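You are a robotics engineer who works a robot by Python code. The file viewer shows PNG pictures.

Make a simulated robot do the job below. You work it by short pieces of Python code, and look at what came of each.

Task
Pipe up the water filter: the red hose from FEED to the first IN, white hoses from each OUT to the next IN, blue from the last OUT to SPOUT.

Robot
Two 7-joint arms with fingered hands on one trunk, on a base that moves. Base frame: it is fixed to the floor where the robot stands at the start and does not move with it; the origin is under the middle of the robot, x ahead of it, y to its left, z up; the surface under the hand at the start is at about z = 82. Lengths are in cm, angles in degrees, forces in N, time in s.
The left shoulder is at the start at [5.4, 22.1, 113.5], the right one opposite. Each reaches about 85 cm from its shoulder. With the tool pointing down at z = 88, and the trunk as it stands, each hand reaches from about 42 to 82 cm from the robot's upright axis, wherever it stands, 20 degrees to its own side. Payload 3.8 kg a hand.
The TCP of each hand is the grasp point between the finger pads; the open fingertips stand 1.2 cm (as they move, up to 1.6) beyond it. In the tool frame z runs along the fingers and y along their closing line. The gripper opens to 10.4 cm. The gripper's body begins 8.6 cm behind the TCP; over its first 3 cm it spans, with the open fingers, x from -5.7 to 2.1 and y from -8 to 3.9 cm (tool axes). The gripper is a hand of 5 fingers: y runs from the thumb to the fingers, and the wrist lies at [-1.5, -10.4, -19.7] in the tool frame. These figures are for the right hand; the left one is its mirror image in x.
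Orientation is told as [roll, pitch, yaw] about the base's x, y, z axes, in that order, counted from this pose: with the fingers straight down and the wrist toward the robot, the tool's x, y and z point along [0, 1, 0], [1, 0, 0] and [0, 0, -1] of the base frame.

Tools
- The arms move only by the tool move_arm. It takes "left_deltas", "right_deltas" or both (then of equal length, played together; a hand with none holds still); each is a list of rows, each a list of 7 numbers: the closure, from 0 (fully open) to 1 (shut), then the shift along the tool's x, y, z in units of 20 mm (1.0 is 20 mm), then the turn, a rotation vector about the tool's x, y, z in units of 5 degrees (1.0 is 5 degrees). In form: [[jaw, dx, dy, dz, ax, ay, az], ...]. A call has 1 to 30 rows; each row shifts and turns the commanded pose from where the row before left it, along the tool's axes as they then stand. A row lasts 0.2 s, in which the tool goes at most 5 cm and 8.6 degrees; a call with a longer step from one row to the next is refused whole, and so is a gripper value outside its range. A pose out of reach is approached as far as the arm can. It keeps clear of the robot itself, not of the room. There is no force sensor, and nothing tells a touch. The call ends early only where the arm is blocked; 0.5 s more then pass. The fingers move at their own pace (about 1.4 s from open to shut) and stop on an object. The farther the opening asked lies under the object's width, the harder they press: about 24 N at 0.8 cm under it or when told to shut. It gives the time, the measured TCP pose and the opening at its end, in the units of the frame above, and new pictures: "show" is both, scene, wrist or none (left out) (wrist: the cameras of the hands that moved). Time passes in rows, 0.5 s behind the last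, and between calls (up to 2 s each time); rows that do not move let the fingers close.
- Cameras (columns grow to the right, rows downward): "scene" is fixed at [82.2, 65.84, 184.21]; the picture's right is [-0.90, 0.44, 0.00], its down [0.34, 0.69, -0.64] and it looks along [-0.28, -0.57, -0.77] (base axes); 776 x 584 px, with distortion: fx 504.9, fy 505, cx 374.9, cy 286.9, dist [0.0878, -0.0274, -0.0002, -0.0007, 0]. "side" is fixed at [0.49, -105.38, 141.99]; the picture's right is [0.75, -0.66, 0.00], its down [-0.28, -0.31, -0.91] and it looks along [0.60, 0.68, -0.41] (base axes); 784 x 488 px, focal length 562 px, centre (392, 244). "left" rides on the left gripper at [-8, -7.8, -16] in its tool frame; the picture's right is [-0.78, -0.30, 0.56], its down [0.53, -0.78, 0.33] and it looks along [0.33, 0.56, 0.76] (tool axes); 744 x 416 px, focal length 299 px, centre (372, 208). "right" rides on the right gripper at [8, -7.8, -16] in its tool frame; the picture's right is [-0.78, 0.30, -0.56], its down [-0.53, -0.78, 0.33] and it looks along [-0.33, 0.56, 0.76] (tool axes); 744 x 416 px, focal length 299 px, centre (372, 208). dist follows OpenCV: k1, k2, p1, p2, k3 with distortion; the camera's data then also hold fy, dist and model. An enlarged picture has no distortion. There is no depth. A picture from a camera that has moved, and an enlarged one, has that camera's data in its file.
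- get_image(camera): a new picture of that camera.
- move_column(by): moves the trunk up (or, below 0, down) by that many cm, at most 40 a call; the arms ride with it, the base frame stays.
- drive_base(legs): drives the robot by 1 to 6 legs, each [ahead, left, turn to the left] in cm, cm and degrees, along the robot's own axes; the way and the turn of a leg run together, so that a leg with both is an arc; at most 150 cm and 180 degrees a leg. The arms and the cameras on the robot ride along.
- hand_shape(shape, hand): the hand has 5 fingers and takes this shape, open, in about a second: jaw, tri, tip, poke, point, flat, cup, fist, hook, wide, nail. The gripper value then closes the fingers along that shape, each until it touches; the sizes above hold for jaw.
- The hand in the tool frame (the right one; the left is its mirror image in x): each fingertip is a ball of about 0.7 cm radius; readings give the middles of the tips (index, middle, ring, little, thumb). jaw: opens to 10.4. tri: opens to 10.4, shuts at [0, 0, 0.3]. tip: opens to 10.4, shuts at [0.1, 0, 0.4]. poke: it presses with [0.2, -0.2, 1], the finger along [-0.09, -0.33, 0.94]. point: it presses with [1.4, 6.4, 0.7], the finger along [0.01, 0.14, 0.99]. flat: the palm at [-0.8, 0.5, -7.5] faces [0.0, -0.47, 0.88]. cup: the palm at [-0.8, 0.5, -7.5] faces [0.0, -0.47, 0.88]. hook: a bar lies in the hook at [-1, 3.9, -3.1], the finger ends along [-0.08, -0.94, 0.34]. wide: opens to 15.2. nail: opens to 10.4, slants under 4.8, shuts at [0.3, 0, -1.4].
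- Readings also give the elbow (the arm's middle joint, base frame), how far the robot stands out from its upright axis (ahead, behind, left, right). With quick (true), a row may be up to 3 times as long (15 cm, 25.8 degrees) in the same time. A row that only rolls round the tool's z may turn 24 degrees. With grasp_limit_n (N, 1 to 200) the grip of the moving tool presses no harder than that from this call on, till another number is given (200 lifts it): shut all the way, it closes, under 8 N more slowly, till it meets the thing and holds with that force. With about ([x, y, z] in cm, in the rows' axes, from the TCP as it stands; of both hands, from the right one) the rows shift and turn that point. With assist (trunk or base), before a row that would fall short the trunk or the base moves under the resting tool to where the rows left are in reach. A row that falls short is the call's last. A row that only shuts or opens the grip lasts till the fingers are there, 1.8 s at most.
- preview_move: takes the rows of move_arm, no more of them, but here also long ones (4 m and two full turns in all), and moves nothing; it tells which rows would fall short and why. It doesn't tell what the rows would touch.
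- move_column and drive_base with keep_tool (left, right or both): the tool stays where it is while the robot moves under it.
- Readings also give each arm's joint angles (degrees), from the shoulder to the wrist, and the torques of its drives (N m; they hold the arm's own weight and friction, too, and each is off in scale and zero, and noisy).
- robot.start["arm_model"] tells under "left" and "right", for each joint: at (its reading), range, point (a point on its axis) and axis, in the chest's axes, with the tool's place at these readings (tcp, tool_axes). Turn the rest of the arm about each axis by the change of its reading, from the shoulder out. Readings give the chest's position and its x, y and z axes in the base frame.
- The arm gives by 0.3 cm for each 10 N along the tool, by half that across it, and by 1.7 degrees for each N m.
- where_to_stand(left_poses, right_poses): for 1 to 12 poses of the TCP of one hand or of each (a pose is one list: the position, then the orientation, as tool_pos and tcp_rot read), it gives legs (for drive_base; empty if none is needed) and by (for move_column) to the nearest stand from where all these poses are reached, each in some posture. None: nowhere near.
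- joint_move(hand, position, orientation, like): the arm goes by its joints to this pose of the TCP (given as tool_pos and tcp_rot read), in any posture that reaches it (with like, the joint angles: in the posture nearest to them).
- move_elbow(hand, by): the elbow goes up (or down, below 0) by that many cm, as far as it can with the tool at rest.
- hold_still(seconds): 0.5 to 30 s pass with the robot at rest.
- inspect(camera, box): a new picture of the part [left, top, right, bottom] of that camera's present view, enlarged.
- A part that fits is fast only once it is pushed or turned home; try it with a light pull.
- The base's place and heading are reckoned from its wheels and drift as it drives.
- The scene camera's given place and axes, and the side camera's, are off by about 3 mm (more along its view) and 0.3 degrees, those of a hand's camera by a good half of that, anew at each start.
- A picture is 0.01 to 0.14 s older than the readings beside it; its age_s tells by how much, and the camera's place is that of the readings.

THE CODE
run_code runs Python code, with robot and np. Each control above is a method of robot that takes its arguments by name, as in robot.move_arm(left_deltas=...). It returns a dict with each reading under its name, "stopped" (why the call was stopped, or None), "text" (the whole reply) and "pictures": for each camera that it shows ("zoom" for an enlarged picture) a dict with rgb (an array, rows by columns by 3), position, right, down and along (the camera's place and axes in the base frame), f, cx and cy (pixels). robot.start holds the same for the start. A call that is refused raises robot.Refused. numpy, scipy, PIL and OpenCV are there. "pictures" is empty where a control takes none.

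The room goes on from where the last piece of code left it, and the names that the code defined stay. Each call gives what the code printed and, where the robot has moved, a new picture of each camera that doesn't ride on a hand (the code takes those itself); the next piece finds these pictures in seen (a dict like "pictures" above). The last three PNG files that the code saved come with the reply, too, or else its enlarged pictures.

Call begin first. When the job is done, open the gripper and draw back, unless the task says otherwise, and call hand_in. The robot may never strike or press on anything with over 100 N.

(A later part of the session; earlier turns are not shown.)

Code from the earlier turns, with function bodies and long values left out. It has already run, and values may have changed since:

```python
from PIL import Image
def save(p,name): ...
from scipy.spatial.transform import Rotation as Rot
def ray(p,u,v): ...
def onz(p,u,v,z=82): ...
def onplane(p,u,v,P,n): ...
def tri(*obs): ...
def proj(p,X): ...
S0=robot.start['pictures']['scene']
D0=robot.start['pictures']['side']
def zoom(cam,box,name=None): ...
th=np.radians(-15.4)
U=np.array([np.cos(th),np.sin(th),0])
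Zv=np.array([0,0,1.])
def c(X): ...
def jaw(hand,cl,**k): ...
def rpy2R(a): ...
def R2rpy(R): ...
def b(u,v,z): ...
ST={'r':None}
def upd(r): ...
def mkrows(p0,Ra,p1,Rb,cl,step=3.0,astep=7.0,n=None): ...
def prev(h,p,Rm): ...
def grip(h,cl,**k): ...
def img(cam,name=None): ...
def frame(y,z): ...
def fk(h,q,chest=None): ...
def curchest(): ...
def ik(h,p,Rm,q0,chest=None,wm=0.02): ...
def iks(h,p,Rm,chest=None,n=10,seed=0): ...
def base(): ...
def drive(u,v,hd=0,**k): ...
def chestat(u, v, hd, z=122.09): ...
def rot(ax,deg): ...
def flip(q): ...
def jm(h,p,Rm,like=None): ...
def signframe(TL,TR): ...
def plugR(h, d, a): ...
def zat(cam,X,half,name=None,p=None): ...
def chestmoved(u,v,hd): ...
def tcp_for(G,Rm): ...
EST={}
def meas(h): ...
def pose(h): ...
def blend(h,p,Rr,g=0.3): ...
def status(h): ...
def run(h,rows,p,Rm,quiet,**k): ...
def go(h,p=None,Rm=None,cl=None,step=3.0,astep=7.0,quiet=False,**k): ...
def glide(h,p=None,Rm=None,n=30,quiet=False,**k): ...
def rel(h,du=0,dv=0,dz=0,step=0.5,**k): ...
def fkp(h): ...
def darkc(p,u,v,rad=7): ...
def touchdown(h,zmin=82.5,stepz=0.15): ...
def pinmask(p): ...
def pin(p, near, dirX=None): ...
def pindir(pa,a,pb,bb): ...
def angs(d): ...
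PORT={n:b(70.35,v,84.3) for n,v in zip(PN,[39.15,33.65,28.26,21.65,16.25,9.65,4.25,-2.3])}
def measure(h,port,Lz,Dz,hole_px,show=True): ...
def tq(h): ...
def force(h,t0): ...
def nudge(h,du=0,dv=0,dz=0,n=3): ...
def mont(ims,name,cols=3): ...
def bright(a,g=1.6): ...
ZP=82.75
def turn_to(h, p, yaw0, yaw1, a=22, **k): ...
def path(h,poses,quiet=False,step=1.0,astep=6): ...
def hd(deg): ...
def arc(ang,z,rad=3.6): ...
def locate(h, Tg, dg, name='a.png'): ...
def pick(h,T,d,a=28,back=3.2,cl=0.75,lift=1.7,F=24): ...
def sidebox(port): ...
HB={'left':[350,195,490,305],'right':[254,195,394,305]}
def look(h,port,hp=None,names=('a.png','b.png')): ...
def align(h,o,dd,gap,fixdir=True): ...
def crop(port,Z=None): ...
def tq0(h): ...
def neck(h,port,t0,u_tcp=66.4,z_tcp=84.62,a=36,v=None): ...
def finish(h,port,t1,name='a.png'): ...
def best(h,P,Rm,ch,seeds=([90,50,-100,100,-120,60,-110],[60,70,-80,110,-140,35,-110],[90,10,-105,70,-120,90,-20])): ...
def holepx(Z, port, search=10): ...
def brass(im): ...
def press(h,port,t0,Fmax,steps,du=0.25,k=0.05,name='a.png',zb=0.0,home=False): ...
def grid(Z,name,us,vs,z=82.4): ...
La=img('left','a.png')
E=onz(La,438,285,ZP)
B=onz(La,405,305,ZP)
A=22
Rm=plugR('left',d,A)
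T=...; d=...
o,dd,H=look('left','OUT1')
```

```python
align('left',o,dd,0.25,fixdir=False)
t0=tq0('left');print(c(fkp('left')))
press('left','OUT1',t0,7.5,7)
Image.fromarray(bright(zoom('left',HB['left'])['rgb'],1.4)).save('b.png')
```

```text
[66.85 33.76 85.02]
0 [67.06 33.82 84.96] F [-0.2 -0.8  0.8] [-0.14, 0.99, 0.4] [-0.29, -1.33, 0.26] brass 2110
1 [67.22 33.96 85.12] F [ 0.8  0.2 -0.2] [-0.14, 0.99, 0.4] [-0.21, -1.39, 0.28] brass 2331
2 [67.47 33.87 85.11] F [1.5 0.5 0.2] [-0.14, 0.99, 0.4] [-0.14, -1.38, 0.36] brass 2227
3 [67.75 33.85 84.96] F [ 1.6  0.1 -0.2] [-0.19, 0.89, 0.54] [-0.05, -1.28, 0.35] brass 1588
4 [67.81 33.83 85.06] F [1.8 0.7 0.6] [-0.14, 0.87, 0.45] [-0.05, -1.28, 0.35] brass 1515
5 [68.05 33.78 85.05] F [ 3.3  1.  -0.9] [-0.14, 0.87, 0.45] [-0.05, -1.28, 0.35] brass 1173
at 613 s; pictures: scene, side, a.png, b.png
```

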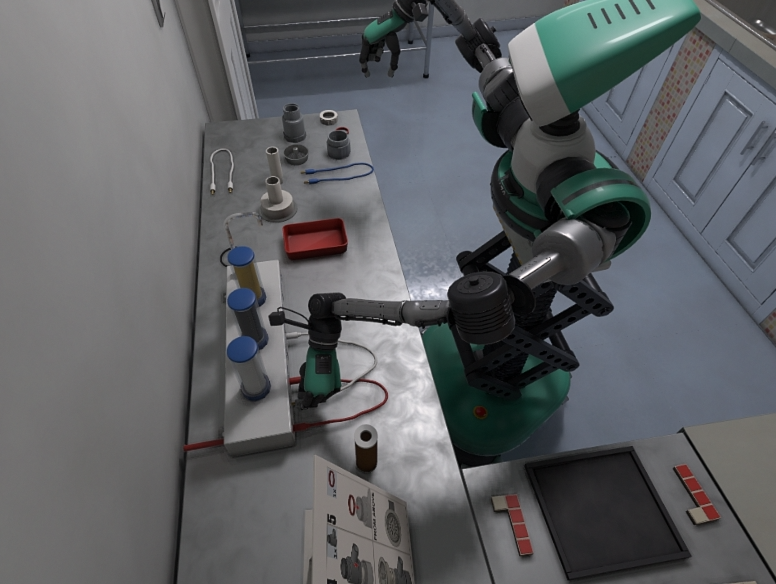

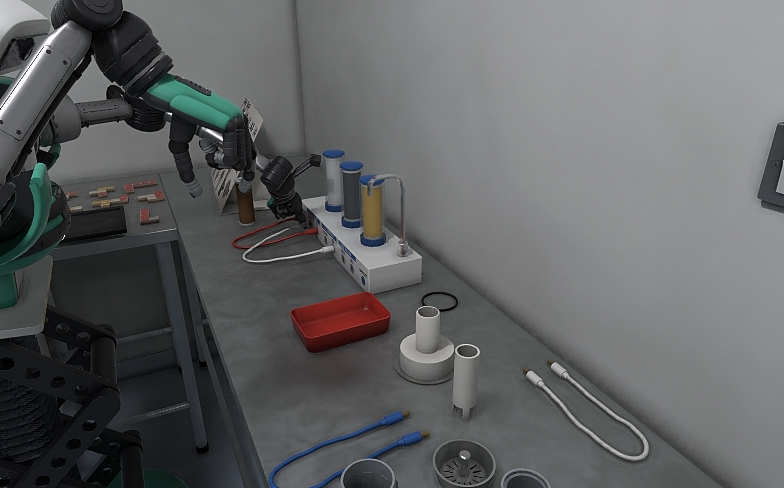

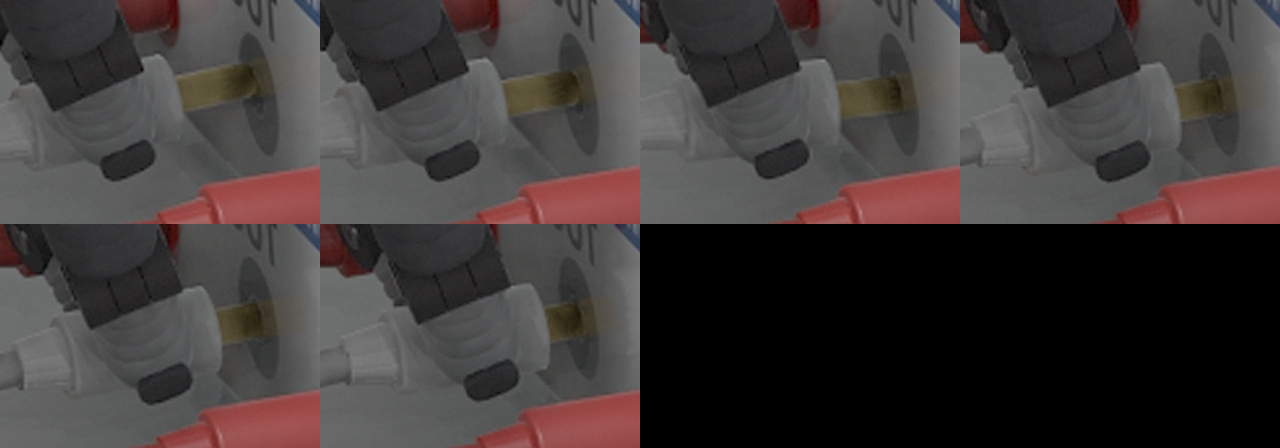

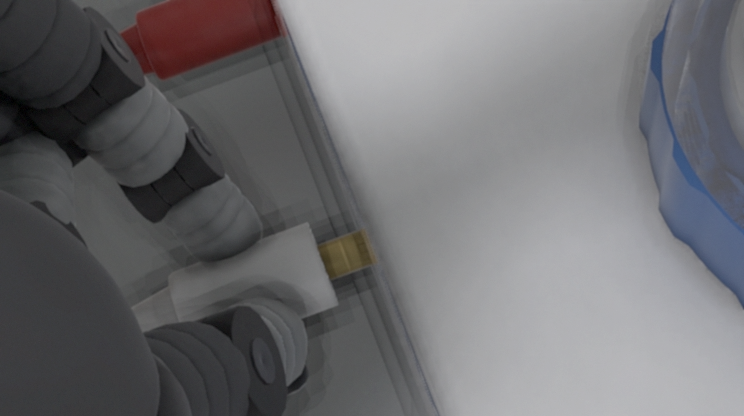

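```python
t1=neck('left','OUT1',t0,u_tcp=66.15,z_tcp=84.55,v=33.62)
Image.fromarray(bright(zoom('left',HB['left'])['rgb'],1.4)).save('b.png')
press('left','OUT1',t1,22,9,du=0.3,zb=0.0,home=True)
Image.fromarray(bright(zoom('left',HB['left'])['rgb'],1.4)).save('c.png')
```

```text
left width 2.76 [[-0.07, 1.92, 0.41], [0.82, -0.37, -5.02], [2.47, -0.81, -5.87], [3.74, -0.84, -6.47], [-0.11, -2.04, 0.28]]
left uvz [66.11 33.72 84.47] rpy [-36.1, -0.3, 74.6] w 2.76 elbow [ 33.  43. 118.] q [ 100.   40. -126.   92. -138.   78.   -6.]
  err 0.13 cm 0.3 deg
left width 0.0 [[-0.04, 0.72, 0.48], [0.79, -0.43, -5.3], [2.49, -0.71, -6.15], [3.59, -0.83, -6.61], [-0.05, -1.04, 0.4]]
side load [ 1.45 -1.78 -0.74]
0 [65.92 33.83 84.53] F [ 6.6 -2.1 -1.6] [-0.04, 0.72, 0.48] [-0.05, -1.04, 0.4] brass 1039
1 [66.16 33.85 84.65] F [12.3 -1.3 -3.4] [-0.04, 0.72, 0.48] [0.05, -0.94, 0.43] brass 1026
2 [66.36 33.82 84.78] F [13.  -1.1 -1.5] [-0.04, 0.72, 0.48] [0.05, -0.94, 0.43] brass 638
3 [66.74 34.01 84.86] F [11.7 -0.5 -1.1] [-0.04, 0.72, 0.48] [0.05, -0.94, 0.43] brass 0
4 [66.8  33.89 84.92] F [16.3 -0.2 -1.4] [-0.04, 0.72, 0.48] [0.05, -0.94, 0.43] brass 0
5 [66.88 33.97 84.8 ] F [22.8  1.7 -3. ] [-0.04, 0.72, 0.48] [0.05, -0.94, 0.43] brass 0
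at 623 s; pictures: scene, side, b.png, a.png, c.png
```

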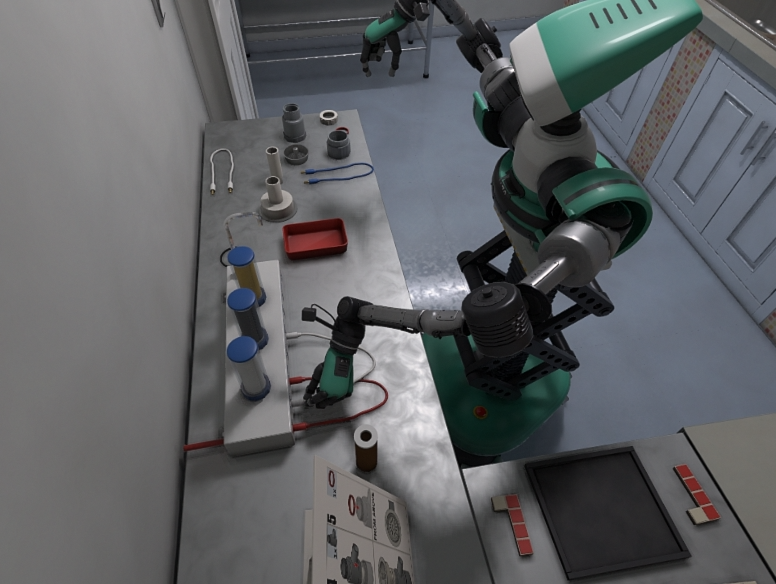

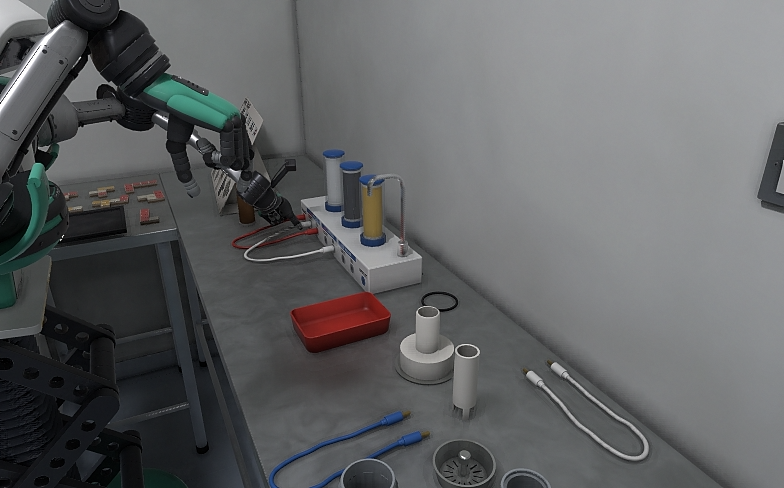

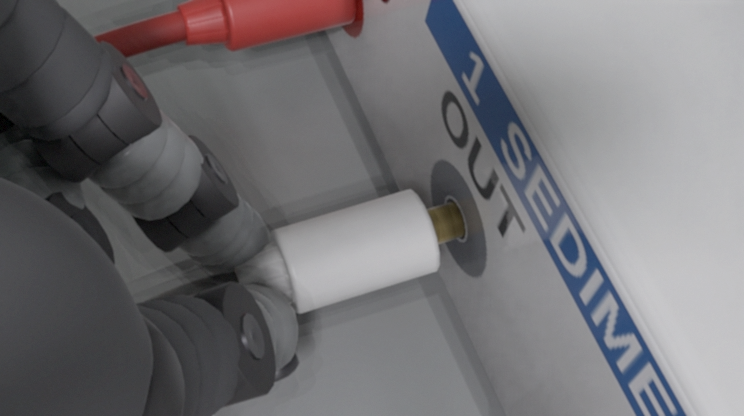

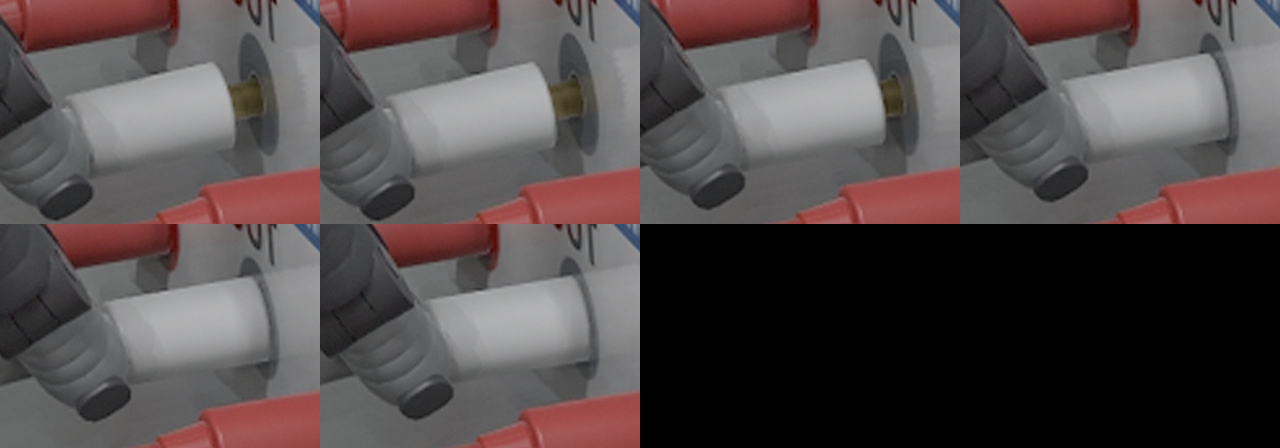

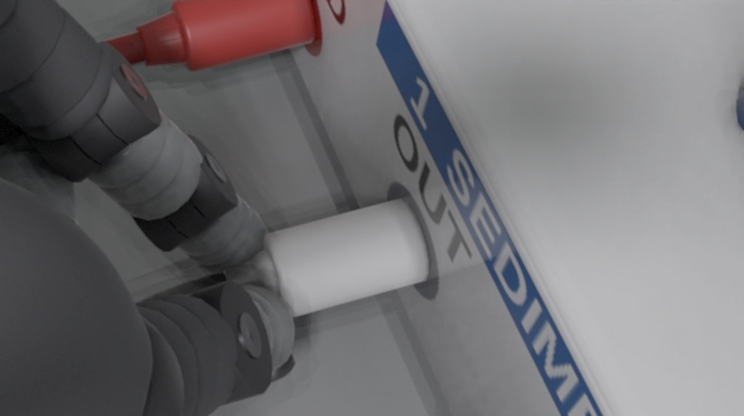

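```python
finish('left','OUT1',t1)
go('left',b(56,32,104),plugR('left',hd(-30),15))
go('left',b(44,36,122),rpy2R([0,0,-5]))
Dz=zoom('side',[390,270,690,480],'b.png')
W=[(onz(Dz,*t,ZP),onz(Dz,*e,ZP)) for t,e in [((312,229),(358,267)),((368,209),(419,249))]]
print([(c(t),c(e)) for t,e in W])
for n,(s,dd_) in dict(pipe=((273,150),(467,350)),drain=((273,181),(428,312))).items(): print(n,c(tri((S0,)+s,(D0,)+dd_)[0]))
print('grey tall',c(onz(S0,293,138)),'strainer',c(onz(S0,296,158)),'socket',c(onz(S0,339,153)),'oring',c(onz(D0,439,301)))
print('spout tip',c(tri((S0,260,222),(D0,368,196))[0]))
print('tray',[c(onz(S0,*x,85.5)) for x in [(283,226),(343,219),(347,243),(287,252)]])
```

```text
pull [9.4 0.2 0.7]
 pull [-1.2 -0.3  2.2]
 pull [-4.3 -0.2  2. ]
 push [11.6  0.3 -1.2]
 rest [-4.2 -0.3  0.3]
left width 2.73 [[0.05, 1.99, 0.3], [0.89, -0.45, -4.74], [2.52, -0.72, -5.55], [3.61, -0.76, -6.17], [-0.08, -2.13, 0.28]]
left uvz [ 56.22  31.76 103.97] rpy [-15.1, 0.1, 44.4] w 2.76 elbow [ 23.  51. 126.] q [ 130.   62. -120.  121. -116.   88.  -58.]
  err 0.33 cm 0.2 deg
left uvz [ 44.09  35.99 122.08] rpy [-0.1, -0.1, -5.0] w 2.76 elbow [ 14.  54. 123.] q [ 150.   83. -100.  123.  -89.   99. -132.]
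  err 0.12 cm 0.1 deg
[(array([ 80.6 , -39.44,  82.75]), array([ 80.87, -44.43,  82.75])), (array([ 85.87, -39.31,  82.75]), array([ 86.1 , -44.75,  82.75]))]
pipe [ 67.8  -45.3   94.04]
drain [ 68.79 -32.21  93.05]
grey tall [ 61.04 -67.97  82.  ] strainer [ 61.09 -56.67  82.  ] socket [ 46.78 -56.81  82.  ] oring [ 82.67 -13.61  82.  ]
spout tip [ 71.38  -3.54 104.03]
tray [array([ 67.59, -21.41,  85.5 ]), array([ 50.66, -21.16,  85.5 ]), array([ 51.01, -11.52,  85.5 ]), array([ 67.31, -11.17,  85.5 ])]
at 635 s; pictures: scene, side, a.png, b.png
```

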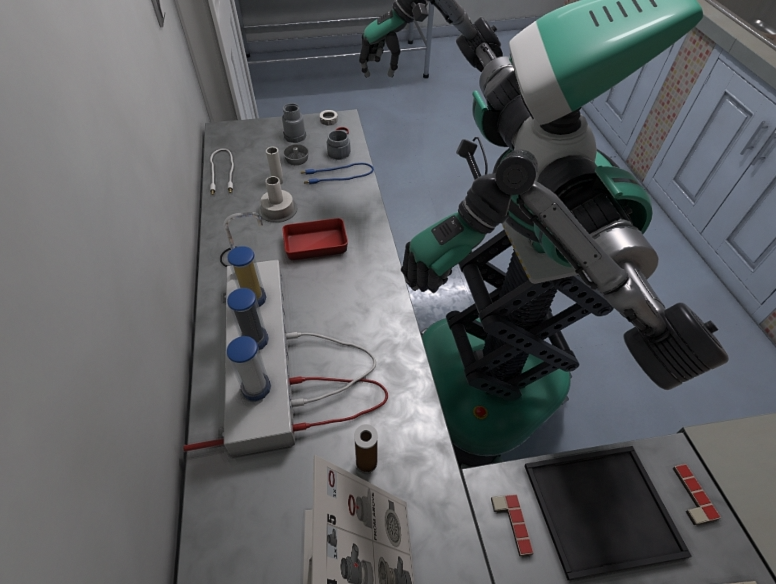

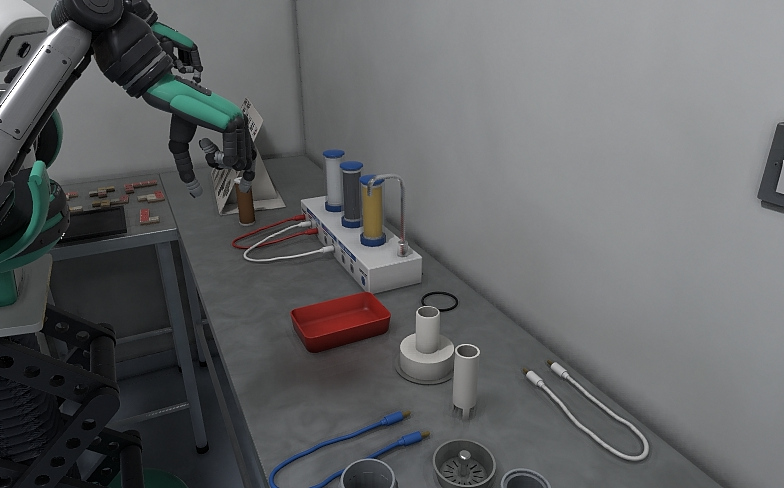

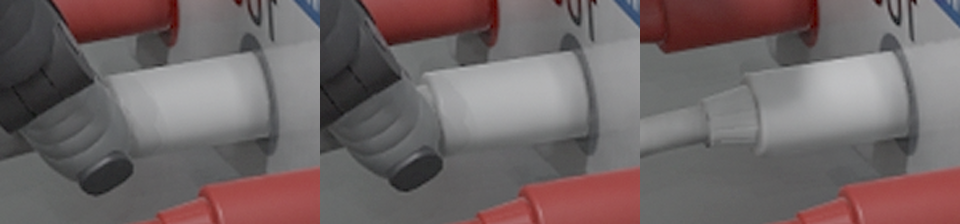

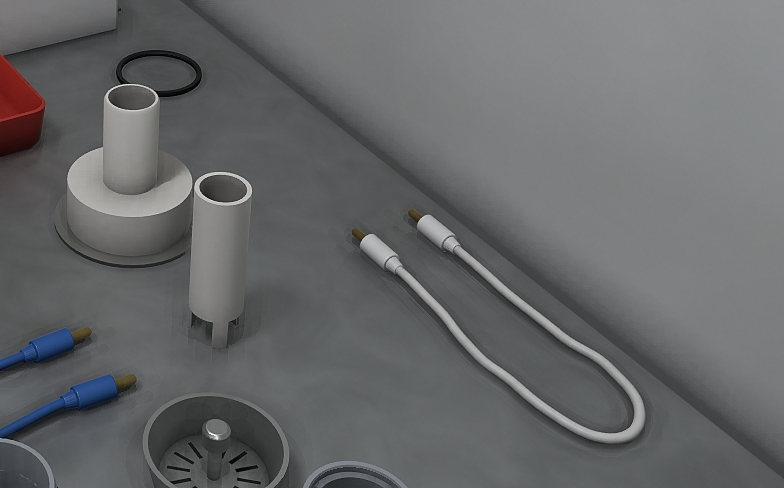

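```python
W=[(onz(Dz,*t,ZP),onz(Dz,*e,ZP)) for t,e in [((355,232),(400,270)),((412,212),(457,250))]]
print([(c(t),c(e)) for t,e in W])
T,E=W[0];d=(T-E)/np.linalg.norm(T-E);Rm=plugR('right',d,12);P=tcp_for(T-d*3.0,Rm)
def chestat(u,v,hd_,z):
    zs=[114.12,118.66,122.09,135.7];xs=[1.38,0.08,-0.9,-3.0];ps=[8.86,6.0,4.16,0.2]
    Rz=rot(Zv,hd_+np.degrees(th));return b(u,v,0)+Rz@np.array([np.interp(z,zs,xs),0,0])+Zv*z,Rz@Rot.from_euler('y',np.interp(z,zs,ps),degrees=True).as_matrix()
SD=([80,40,-80,50,-100,50,-140],[100,20,-90,50,-90,80,-120],[120,0,-90,50,-90,95,-70])
for bu,bv,h_ in [(6,-22,30),(6,-28,30),(6,-25,40),(6,-20,45)]:
    ch=chestat(bu,bv,h_,118.66);ch2=chestat(bu,bv,h_,132)
    print(bu,bv,h_,best('right',P,Rm,ch,SD),best('right',P+Zv*42,Rm,ch,SD),best('right',b(78,-40,142),Rm,ch2,SD),best('right',b(58,0,140),plugR('right',hd(45),12),ch2,SD),best('right',b(60,6,84),plugR('right',hd(20),12),ch,SD),sep='\n    ')
```

```text
[(array([ 83.21, -41.13,  82.75]), array([ 83.32, -46.  ,  82.75])), (array([ 88.59, -41.07,  82.75]), array([ 88.47, -46.05,  82.75]))]
6
    -22
    30
    ([63, 73, -74, 63, -94, 33, -156], 16)
    ([126, 61, -85, 46, -100, 84, -165], 7)
    ([126, 61, -87, 56, -99, 88, -154], 18)
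    ([133, 0, -114, 50, -83, 108, -66], 7)
    None
6
    -28
    30
    ([71, 69, -83, 67, -104, 33, -141], 31)
    ([125, 58, -86, 51, -100, 83, -157], 15)
    ([125, 56, -89, 58, -99, 87, -147], 25)
    None
    None
6
    -25
    40
    ([35, 87, -55, 73, -95, 27, -146], 26)
    ([126, 76, -77, 59, -109, 91, -160], 12)
    ([127, 73, -82, 68, -107, 95, -149], 20)
    ([135, 7, -119, 55, -82, 110, -61], 5)
    ([84, -11, -106, 22, -112, 99, -31], 12)
6
    -20
    45
    ([65, 97, -94, 71, -68, 20, -167], 5)
    ([125, 83, -66, 56, -116, 96, -169], 3)
    ([125, 82, -70, 68, -114, 102, -157], 13)
    ([144, 24, -123, 76, -81, 111, -54], 4)
    ([95, 15, -117, 63, -99, 98, -12], 17)
at 635 s; pictures: none, as the robot has not moved
```

```python
drive(5,-25,40);EST.clear();status('right');print(ST['r']['right_shape'])
if go('right',b(70,-42,118),Rm,cl=0.72):
    go('right',P+Zv*16,Rm);img('right','b.png')
    if go('right',P+Zv*4,Rm): T,d,Z=locate('right',T,d)
```

```text
base (array([  4.99, -25.81]), np.float64(41.2)) [43.2, 37.0, 57.5, 58.0]
right uvz [ 54.76 -31.79 119.93] rpy [0.2, -0.1, 15.4] w 4.01 elbow [ 41. -63. 118.] q [ 141.   98.  -87.  129.  -89.  103. -141.]
tip
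right uvz [ 70.21 -41.88 118.05] rpy [12.0, -0.1, -14.1] w 2.88 elbow [ 40. -63. 116.] q [ 131.  102.  -86.  105. -104.   94. -139.]
  err 0.25 cm 0.1 deg
right uvz [ 83.14 -44.26  98.94] rpy [12.0, -0.1, -14.0] w 2.88 elbow [ 42. -61. 117.] q [ 113.   96. -104.   81.  -99.   54. -149.]
  err 0.22 cm 0.2 deg
right uvz [ 83.27 -44.3   87.14] rpy [12.0, -0.1, -14.0] w 2.88 elbow [ 44. -60. 117.] q [ 101.   91. -116.   75.  -94.   32. -146.]
  err 0.11 cm 0.2 deg
tip [ 83.62 -40.72  82.75] heading 90.6 pin len 1.6
at 645 s; pictures: scene, side, b.png, a.png
```

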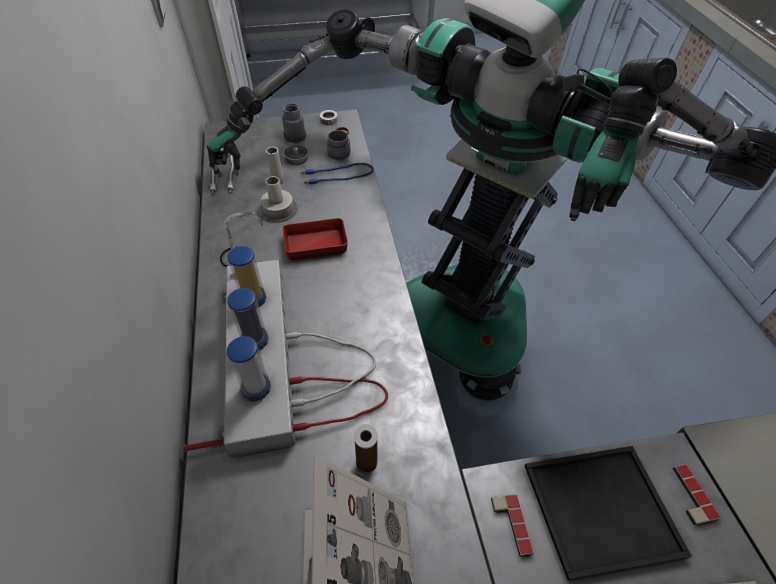

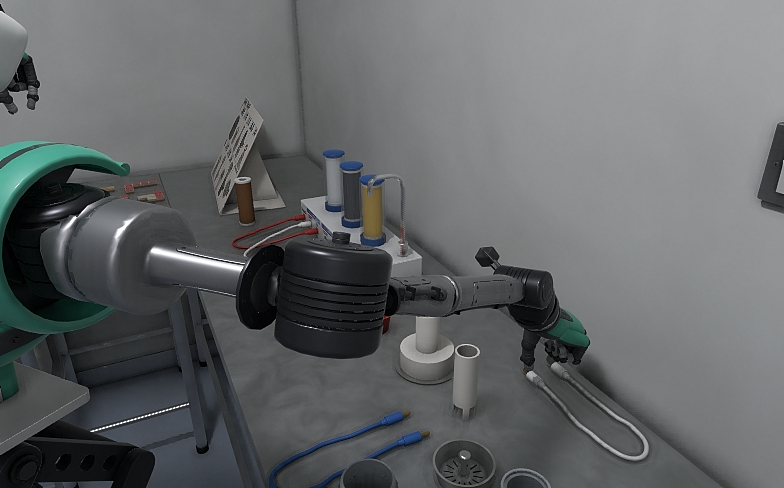

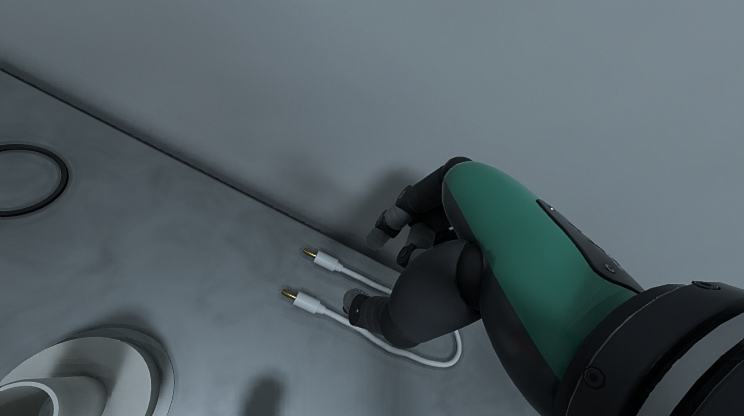

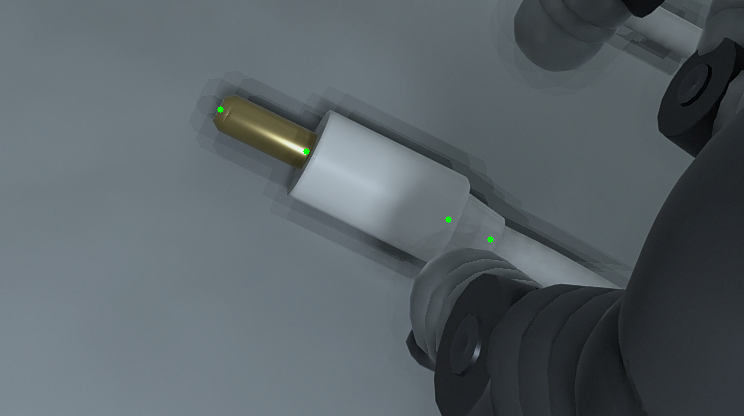

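```python
pick('right',T,d,12,back=3.0,F=16)
zoom('right',[274,205,414,315],'a.png')
glide('right',b(83,-48,104),n=20);tq('right')
zoom('right',[274,205,414,315],'b.png')
```

```text
cmd 83.70 meas 83.77 fk 83.87 tq 14.3
  cmd 83.55 meas 83.56 fk 83.71 tq 14.4
  cmd 83.40 meas 83.49 fk 83.55 tq 14.3
  cmd 83.25 meas 83.25 fk 83.43 tq 14.2
  cmd 83.10 meas 83.20 fk 83.41 tq 12.5
  cmd 82.95 meas 83.19 fk 83.40 tq 12.0
  cmd 82.80 meas 83.17 fk 83.14 tq 10.2
right width 0.53 [[0.05, 1.09, 0.43], [-0.8, -0.43, -4.8], [-2.48, -0.77, -5.65], [-3.78, -0.8, -6.24], [0.05, -1.69, 0.36]]
right width 0.58 [[0.2, 0.98, 0.41], [-0.79, -0.3, -5.2], [-2.45, -0.59, -6.0], [-3.58, -0.69, -6.63], [0.05, -1.39, 0.29]]
right uvz [ 83.76 -43.68  84.69] rpy [11.9, 0.0, -14.9] w 0.41 elbow [ 45. -59. 117.] q [  97.   87. -117.   72.  -93.   27. -143.]
  err 0.11 cm 0.1 deg
  tq [8.18, 0.77, 7.25, -1.0, -0.07, -0.67, -0.12] tips [0.05, 1.07, 0.46] [0.07, -1.53, 0.42] w 0.41
right uvz [ 83.13 -47.87 103.95] rpy [12.0, -0.1, -14.9] w 0.46 elbow [ 41. -63. 118.] q [ 108.   98.  -92.   78.  -97.   61. -155.]
  err 0.19 cm 0.1 deg
  tq [6.5, -2.73, 8.26, 1.18, 0.0, -0.64, -0.08] tips [0.05, 1.07, 0.46] [-0.03, -1.46, 0.36] w 0.46
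at 659 s; pictures: scene, side, a.png, b.png
```

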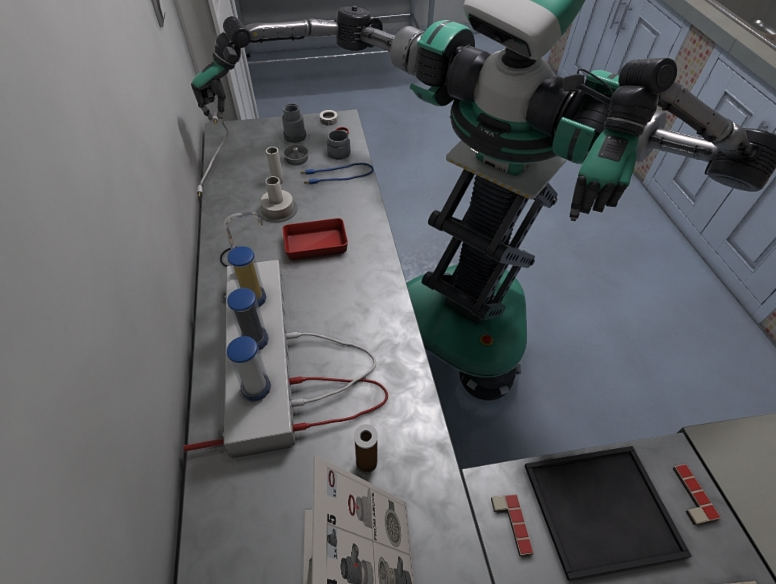

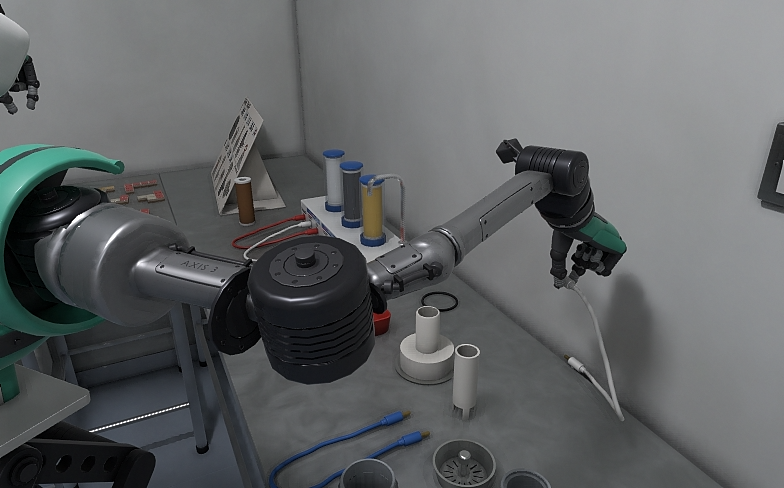

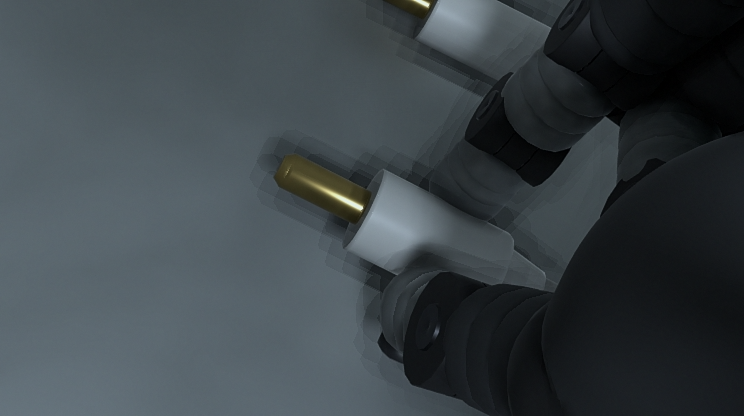

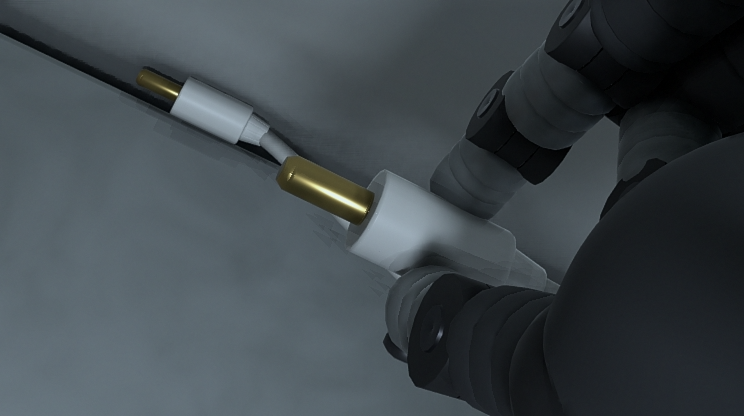

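```python
glide('right',b(83,-44,120),n=18,quiet=True)
glide('right',b(81,-42,130),n=18);tq('right')
r=upd(robot.move_column(by=13));EST.clear();status('right');tq('right')
upd(robot.hold_still(seconds=1))
zoom('right',[274,205,414,315],'b.png')
```

```text
right uvz [ 81.09 -41.89 129.94] rpy [12.0, 0.0, -14.9] w 0.47 elbow [ 48. -53. 126.] q [ 131.   70.  -74.   56. -114.   98. -158.]
  err 0.15 cm 0.0 deg
  tq [9.45, -6.83, 4.58, 3.12, -0.07, -0.74, -0.04] tips [0.05, 1.07, 0.46] [-0.03, -1.46, 0.36] w 0.47
right uvz [ 81.17 -42.   142.81] rpy [12.0, 0.0, -14.9] w 0.44 elbow [ 47. -52. 140.] q [ 118.   64.  -64.   50. -120.   97. -160.]
  tq [10.61, -5.69, 4.09, 3.8, 0.04, -0.63, -0.06] tips [0.04, 0.95, 0.34] [-0.03, -1.46, 0.34] w 0.44
at 671 s; pictures: scene, side, b.png
```

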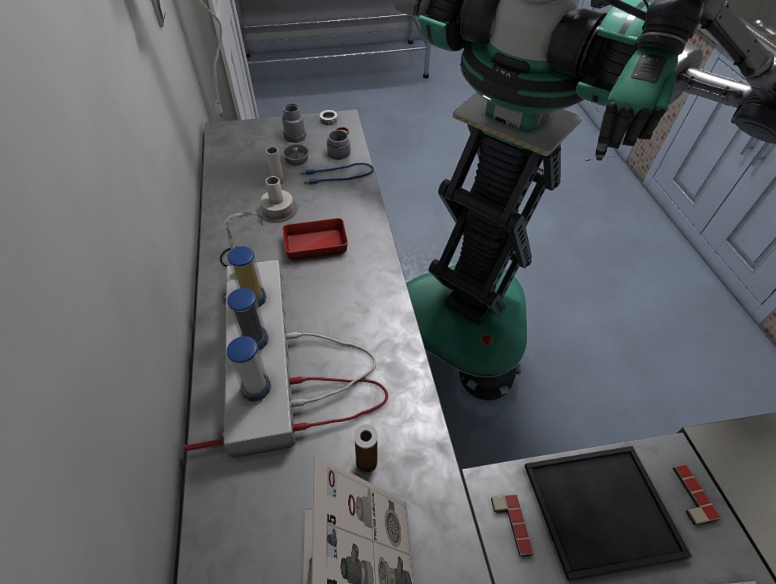

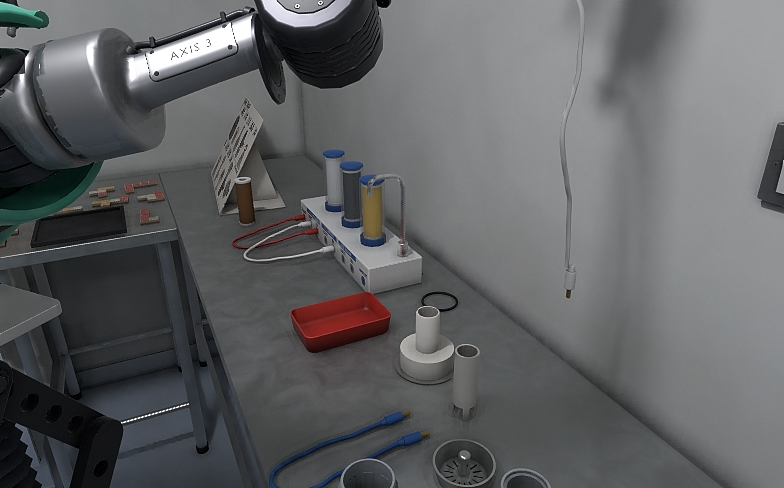

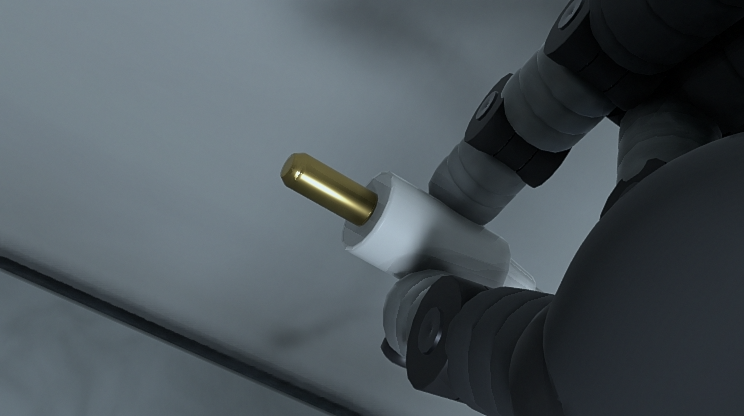

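```python
X,e=tri((seen['scene'],220,114),(seen['side'],568,297));print(c(X),e,c(X-pose('right')[0]))
R1=plugR('right',hd(70),12);R2=plugR('right',hd(40),12)
print(prev('right',b(58,4,141),R2)['text'].split('\n')[0])
if glide('right',b(64,-19,143),R1,n=30):
    glide('right',b(58,4,141),R2,n=30)
tq('right');zoom('right',[274,205,414,315],'b.png');img('right','a.png');
```

```text
[ 80.35 -51.33 103.03] [0.06, 0.06] [ -0.7   -9.34 -39.91]
right hand would fall short: row 9 (row 9: joint 6 at its end (1 is at the shoulder); short by 1.3 cm and 1.0 degrees; the last pose is in reach with the trunk moved by 5.0 cm; with assist the robot looks for a place from which the rows are in reach)
right uvz [ 64.04 -19.03 143.03] rpy [11.7, 0.1, -35.4] w 0.43 elbow [ 47. -47. 144.] q [ 128.   53.  -87.   89. -109.  114.  -93.]
  err 0.06 cm 0.3 deg
right uvz [ 58.19   3.13 141.04] rpy [11.9, -0.2, -64.0] w 0.52 elbow [ 34. -19. 146.] q [ 123.  -11. -117.   15.  -92.  114.  -77.]
  err 0.89 cm 1.4 deg
  tq [16.44, 3.21, 0.86, -2.49, -0.59, -0.08, 0.05] tips [0.13, 0.86, 0.39] [-0.01, -1.43, 0.29] w 0.52
at 689 s; pictures: scene, side, b.png, a.png
```

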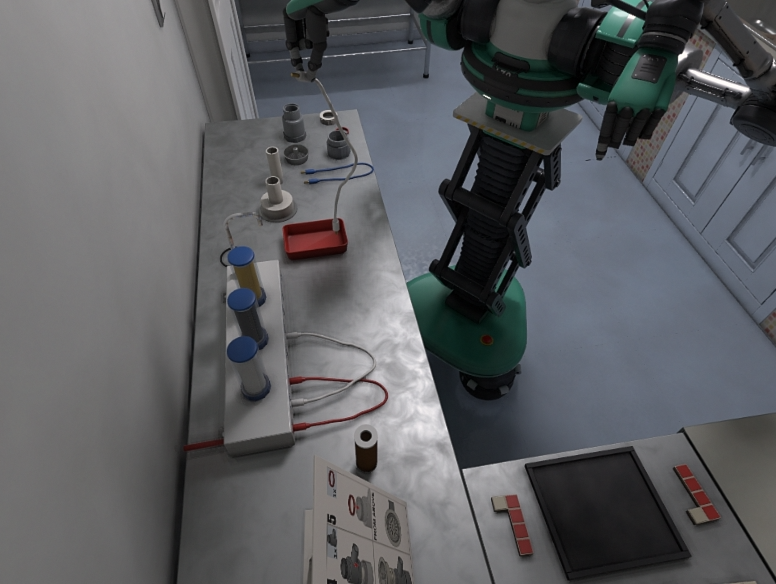

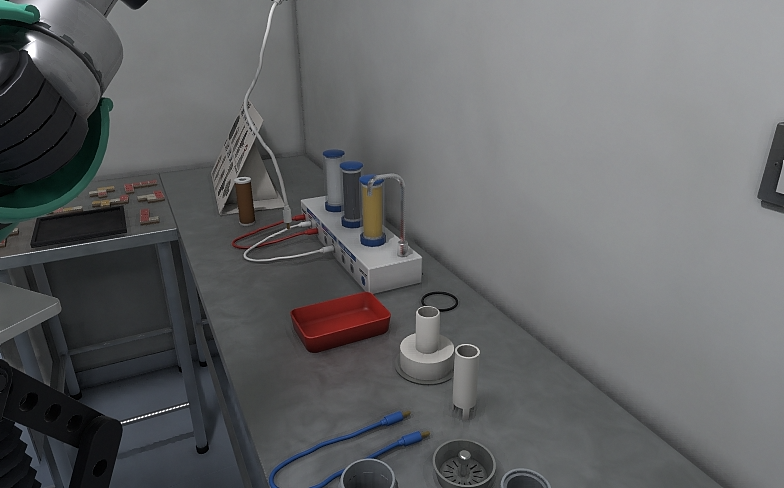

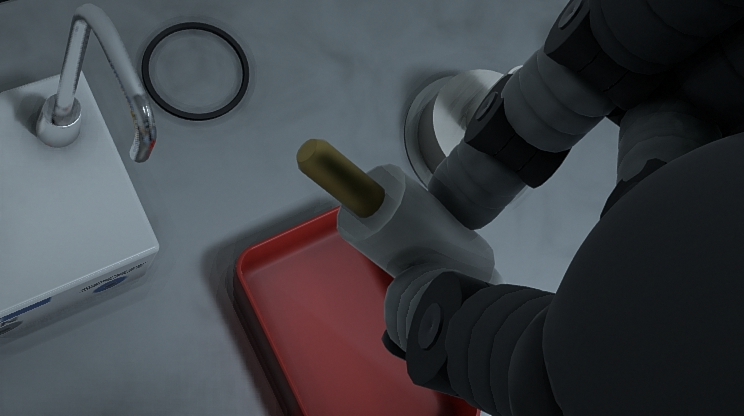

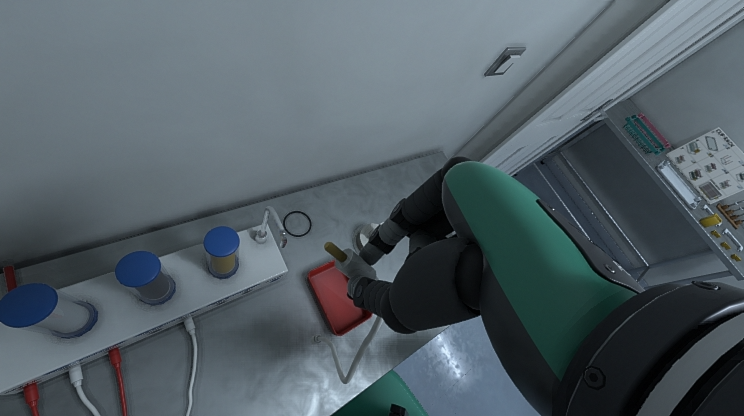

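```python
EST.clear()
R2=plugR('right',hd(40),12)
print(prev('right',b(63,4,127),R2)['text'].split('\n')[0])
glide('right',b(63,4,127),R2,n=20);tq('right')
upd(robot.hold_still(seconds=1))
Sz=zoom('scene',[240,120,440,340],'a.png');Dz=zoom('side',[200,60,400,320],'b.png')
```

```text
every row is in reach
right uvz [ 62.9    3.98 127.02] rpy [12.4, 0.2, -65.3] w 0.0 elbow [ 41. -23. 142.] q [ 114.    3. -114.   40.  -96.  105.  -58.]
  err 0.10 cm 0.5 deg
  tq [17.34, 1.24, 3.39, -2.65, -0.63, 0.17, -0.02] tips [0.28, 0.32, 0.39] [-0.2, -0.48, 0.35] w 0.0
at 694 s; pictures: scene, side, a.png, b.png
```

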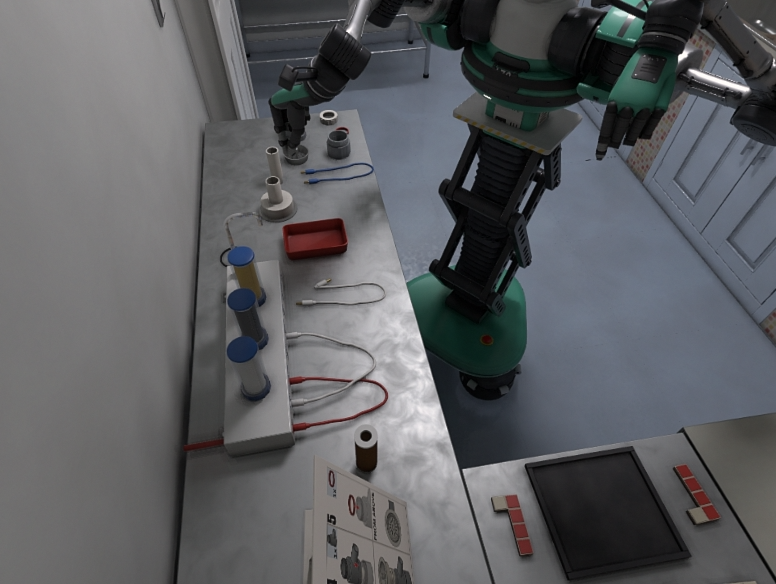

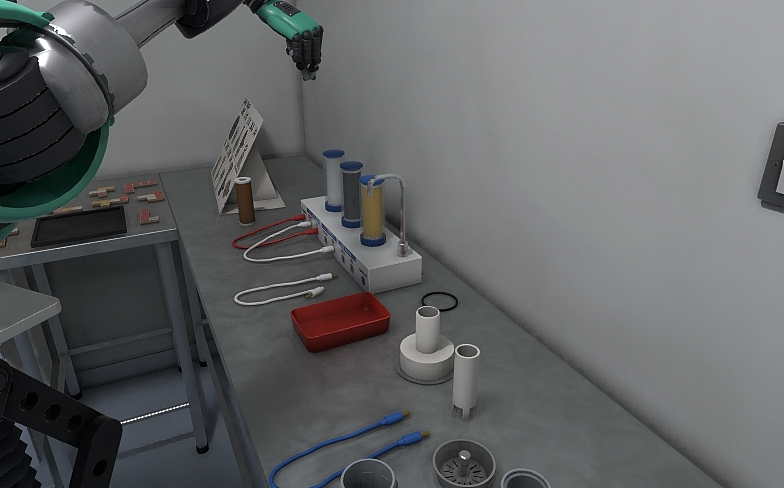

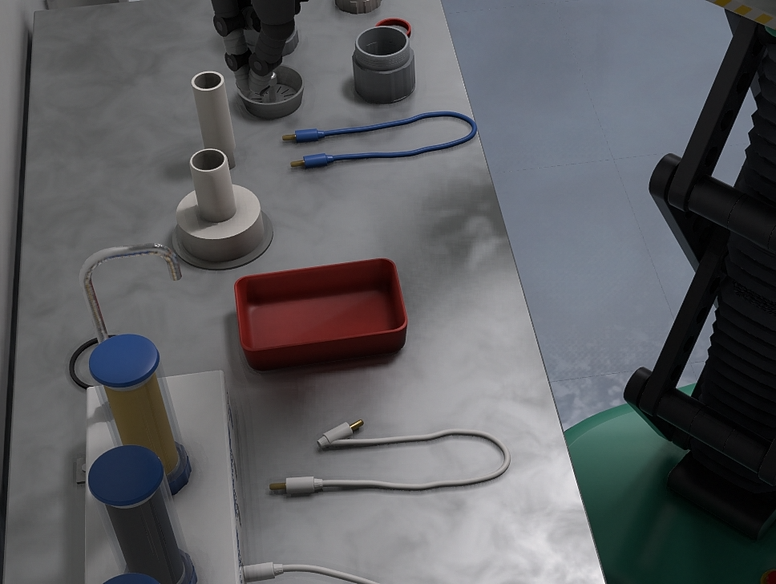

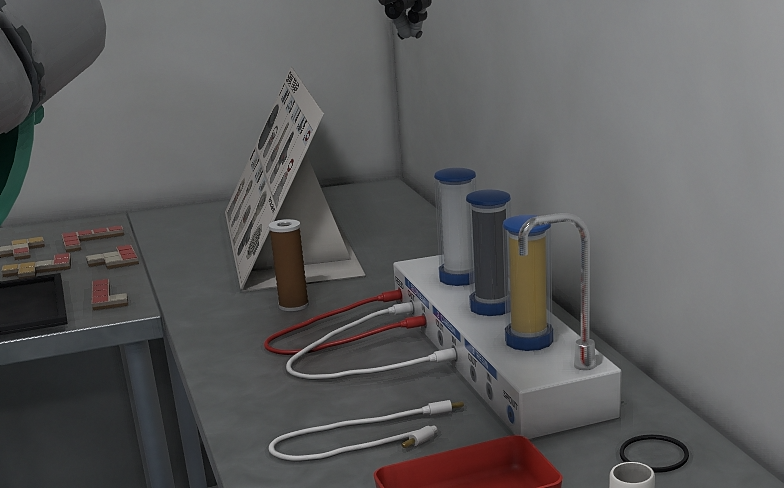

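```python
T2=onz(Sz,269,487,ZP);E2=onz(Sz,322,485,ZP);print(c(T2),c(E2),c(onz(Sz,363,422,ZP)),c(onz(Sz,319,443,ZP)))
go('right',b(58,-18,130),plugR('right',hd(90),0),cl=0.7)
go('right',b(56,-32,131),rpy2R([0,0,10]))
drive(5,-25,0);drive(6,4,0)
r=upd(robot.move_column(by=118.7-ST['r']['chest position'][2]));EST.clear();status('left');status('right')
A=25;d=(T2-E2)/np.linalg.norm(T2-E2);T=T2;Rm=plugR('left',d,A)
go('left',b(56,18,104),plugR('left',hd(-30),20),cl=0.72)
if go('left',tcp_for(T-d*3.2,Rm)+Zv*4.5,Rm): T,d,Z=locate('left',T,d)
img('left','b.png');
```

```text
[66.73  4.64 82.75] [61.77  5.35 82.75] [56.89 -1.72 82.75] [61.46  0.14 82.75]
right uvz [ 57.84 -18.   129.95] rpy [0.0, 0.2, -15.5] w 3.01 elbow [ 46. -52. 143.] q [ 138.   61. -113.  114.  -99.   98.  -94.]
  err 0.17 cm 0.2 deg
right uvz [ 55.83 -32.25 130.87] rpy [0.4, -0.2, 9.8] w 3.01 elbow [ 40. -63. 131.] q [ 146.   97. -104.  128.  -96.  100. -136.]
  err 0.33 cm 0.5 deg
base (array([  5.18, -24.7 ]), np.float64(-0.9000000000000021)) [43.2, 37.1, 57.3, 58.1]
base (array([6.  , 4.35]), np.float64(-0.20000000000000107)) [43.2, 37.4, 57.5, 57.9]
left uvz [ 44.51  36.55 122.32] rpy [-0.1, -0.4, -5.1] w 2.76 elbow [ 19.  54. 119.] q [  85.   75.  -29.  122.  -97.  112. -132.]
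right uvz [ 39.73 -33.9  118.15] rpy [0.1, 0.0, -31.6] w 3.01 elbow [  5. -47. 121.] q [  86.  105.  -40.  131.  -86.   92. -137.]
left uvz [ 55.88  17.9  103.96] rpy [-19.7, 0.1, 44.5] w 3.09 elbow [ 33.  44. 121.] q [ 102.   43.  -90.  120. -123.  106.  -43.]
  err 0.16 cm 0.3 deg
left uvz [63.36  4.93 87.46] rpy [-24.8, 0.3, 66.6] w 3.09 elbow [ 39.  25. 113.] q [  88.    3. -102.   72. -130.  100.  -18.]
  err 0.22 cm 0.4 deg
tip [67.31  5.72 82.75] heading -5.3 pin len 1.52
at 710 s; pictures: scene, side, a.png, b.png
```

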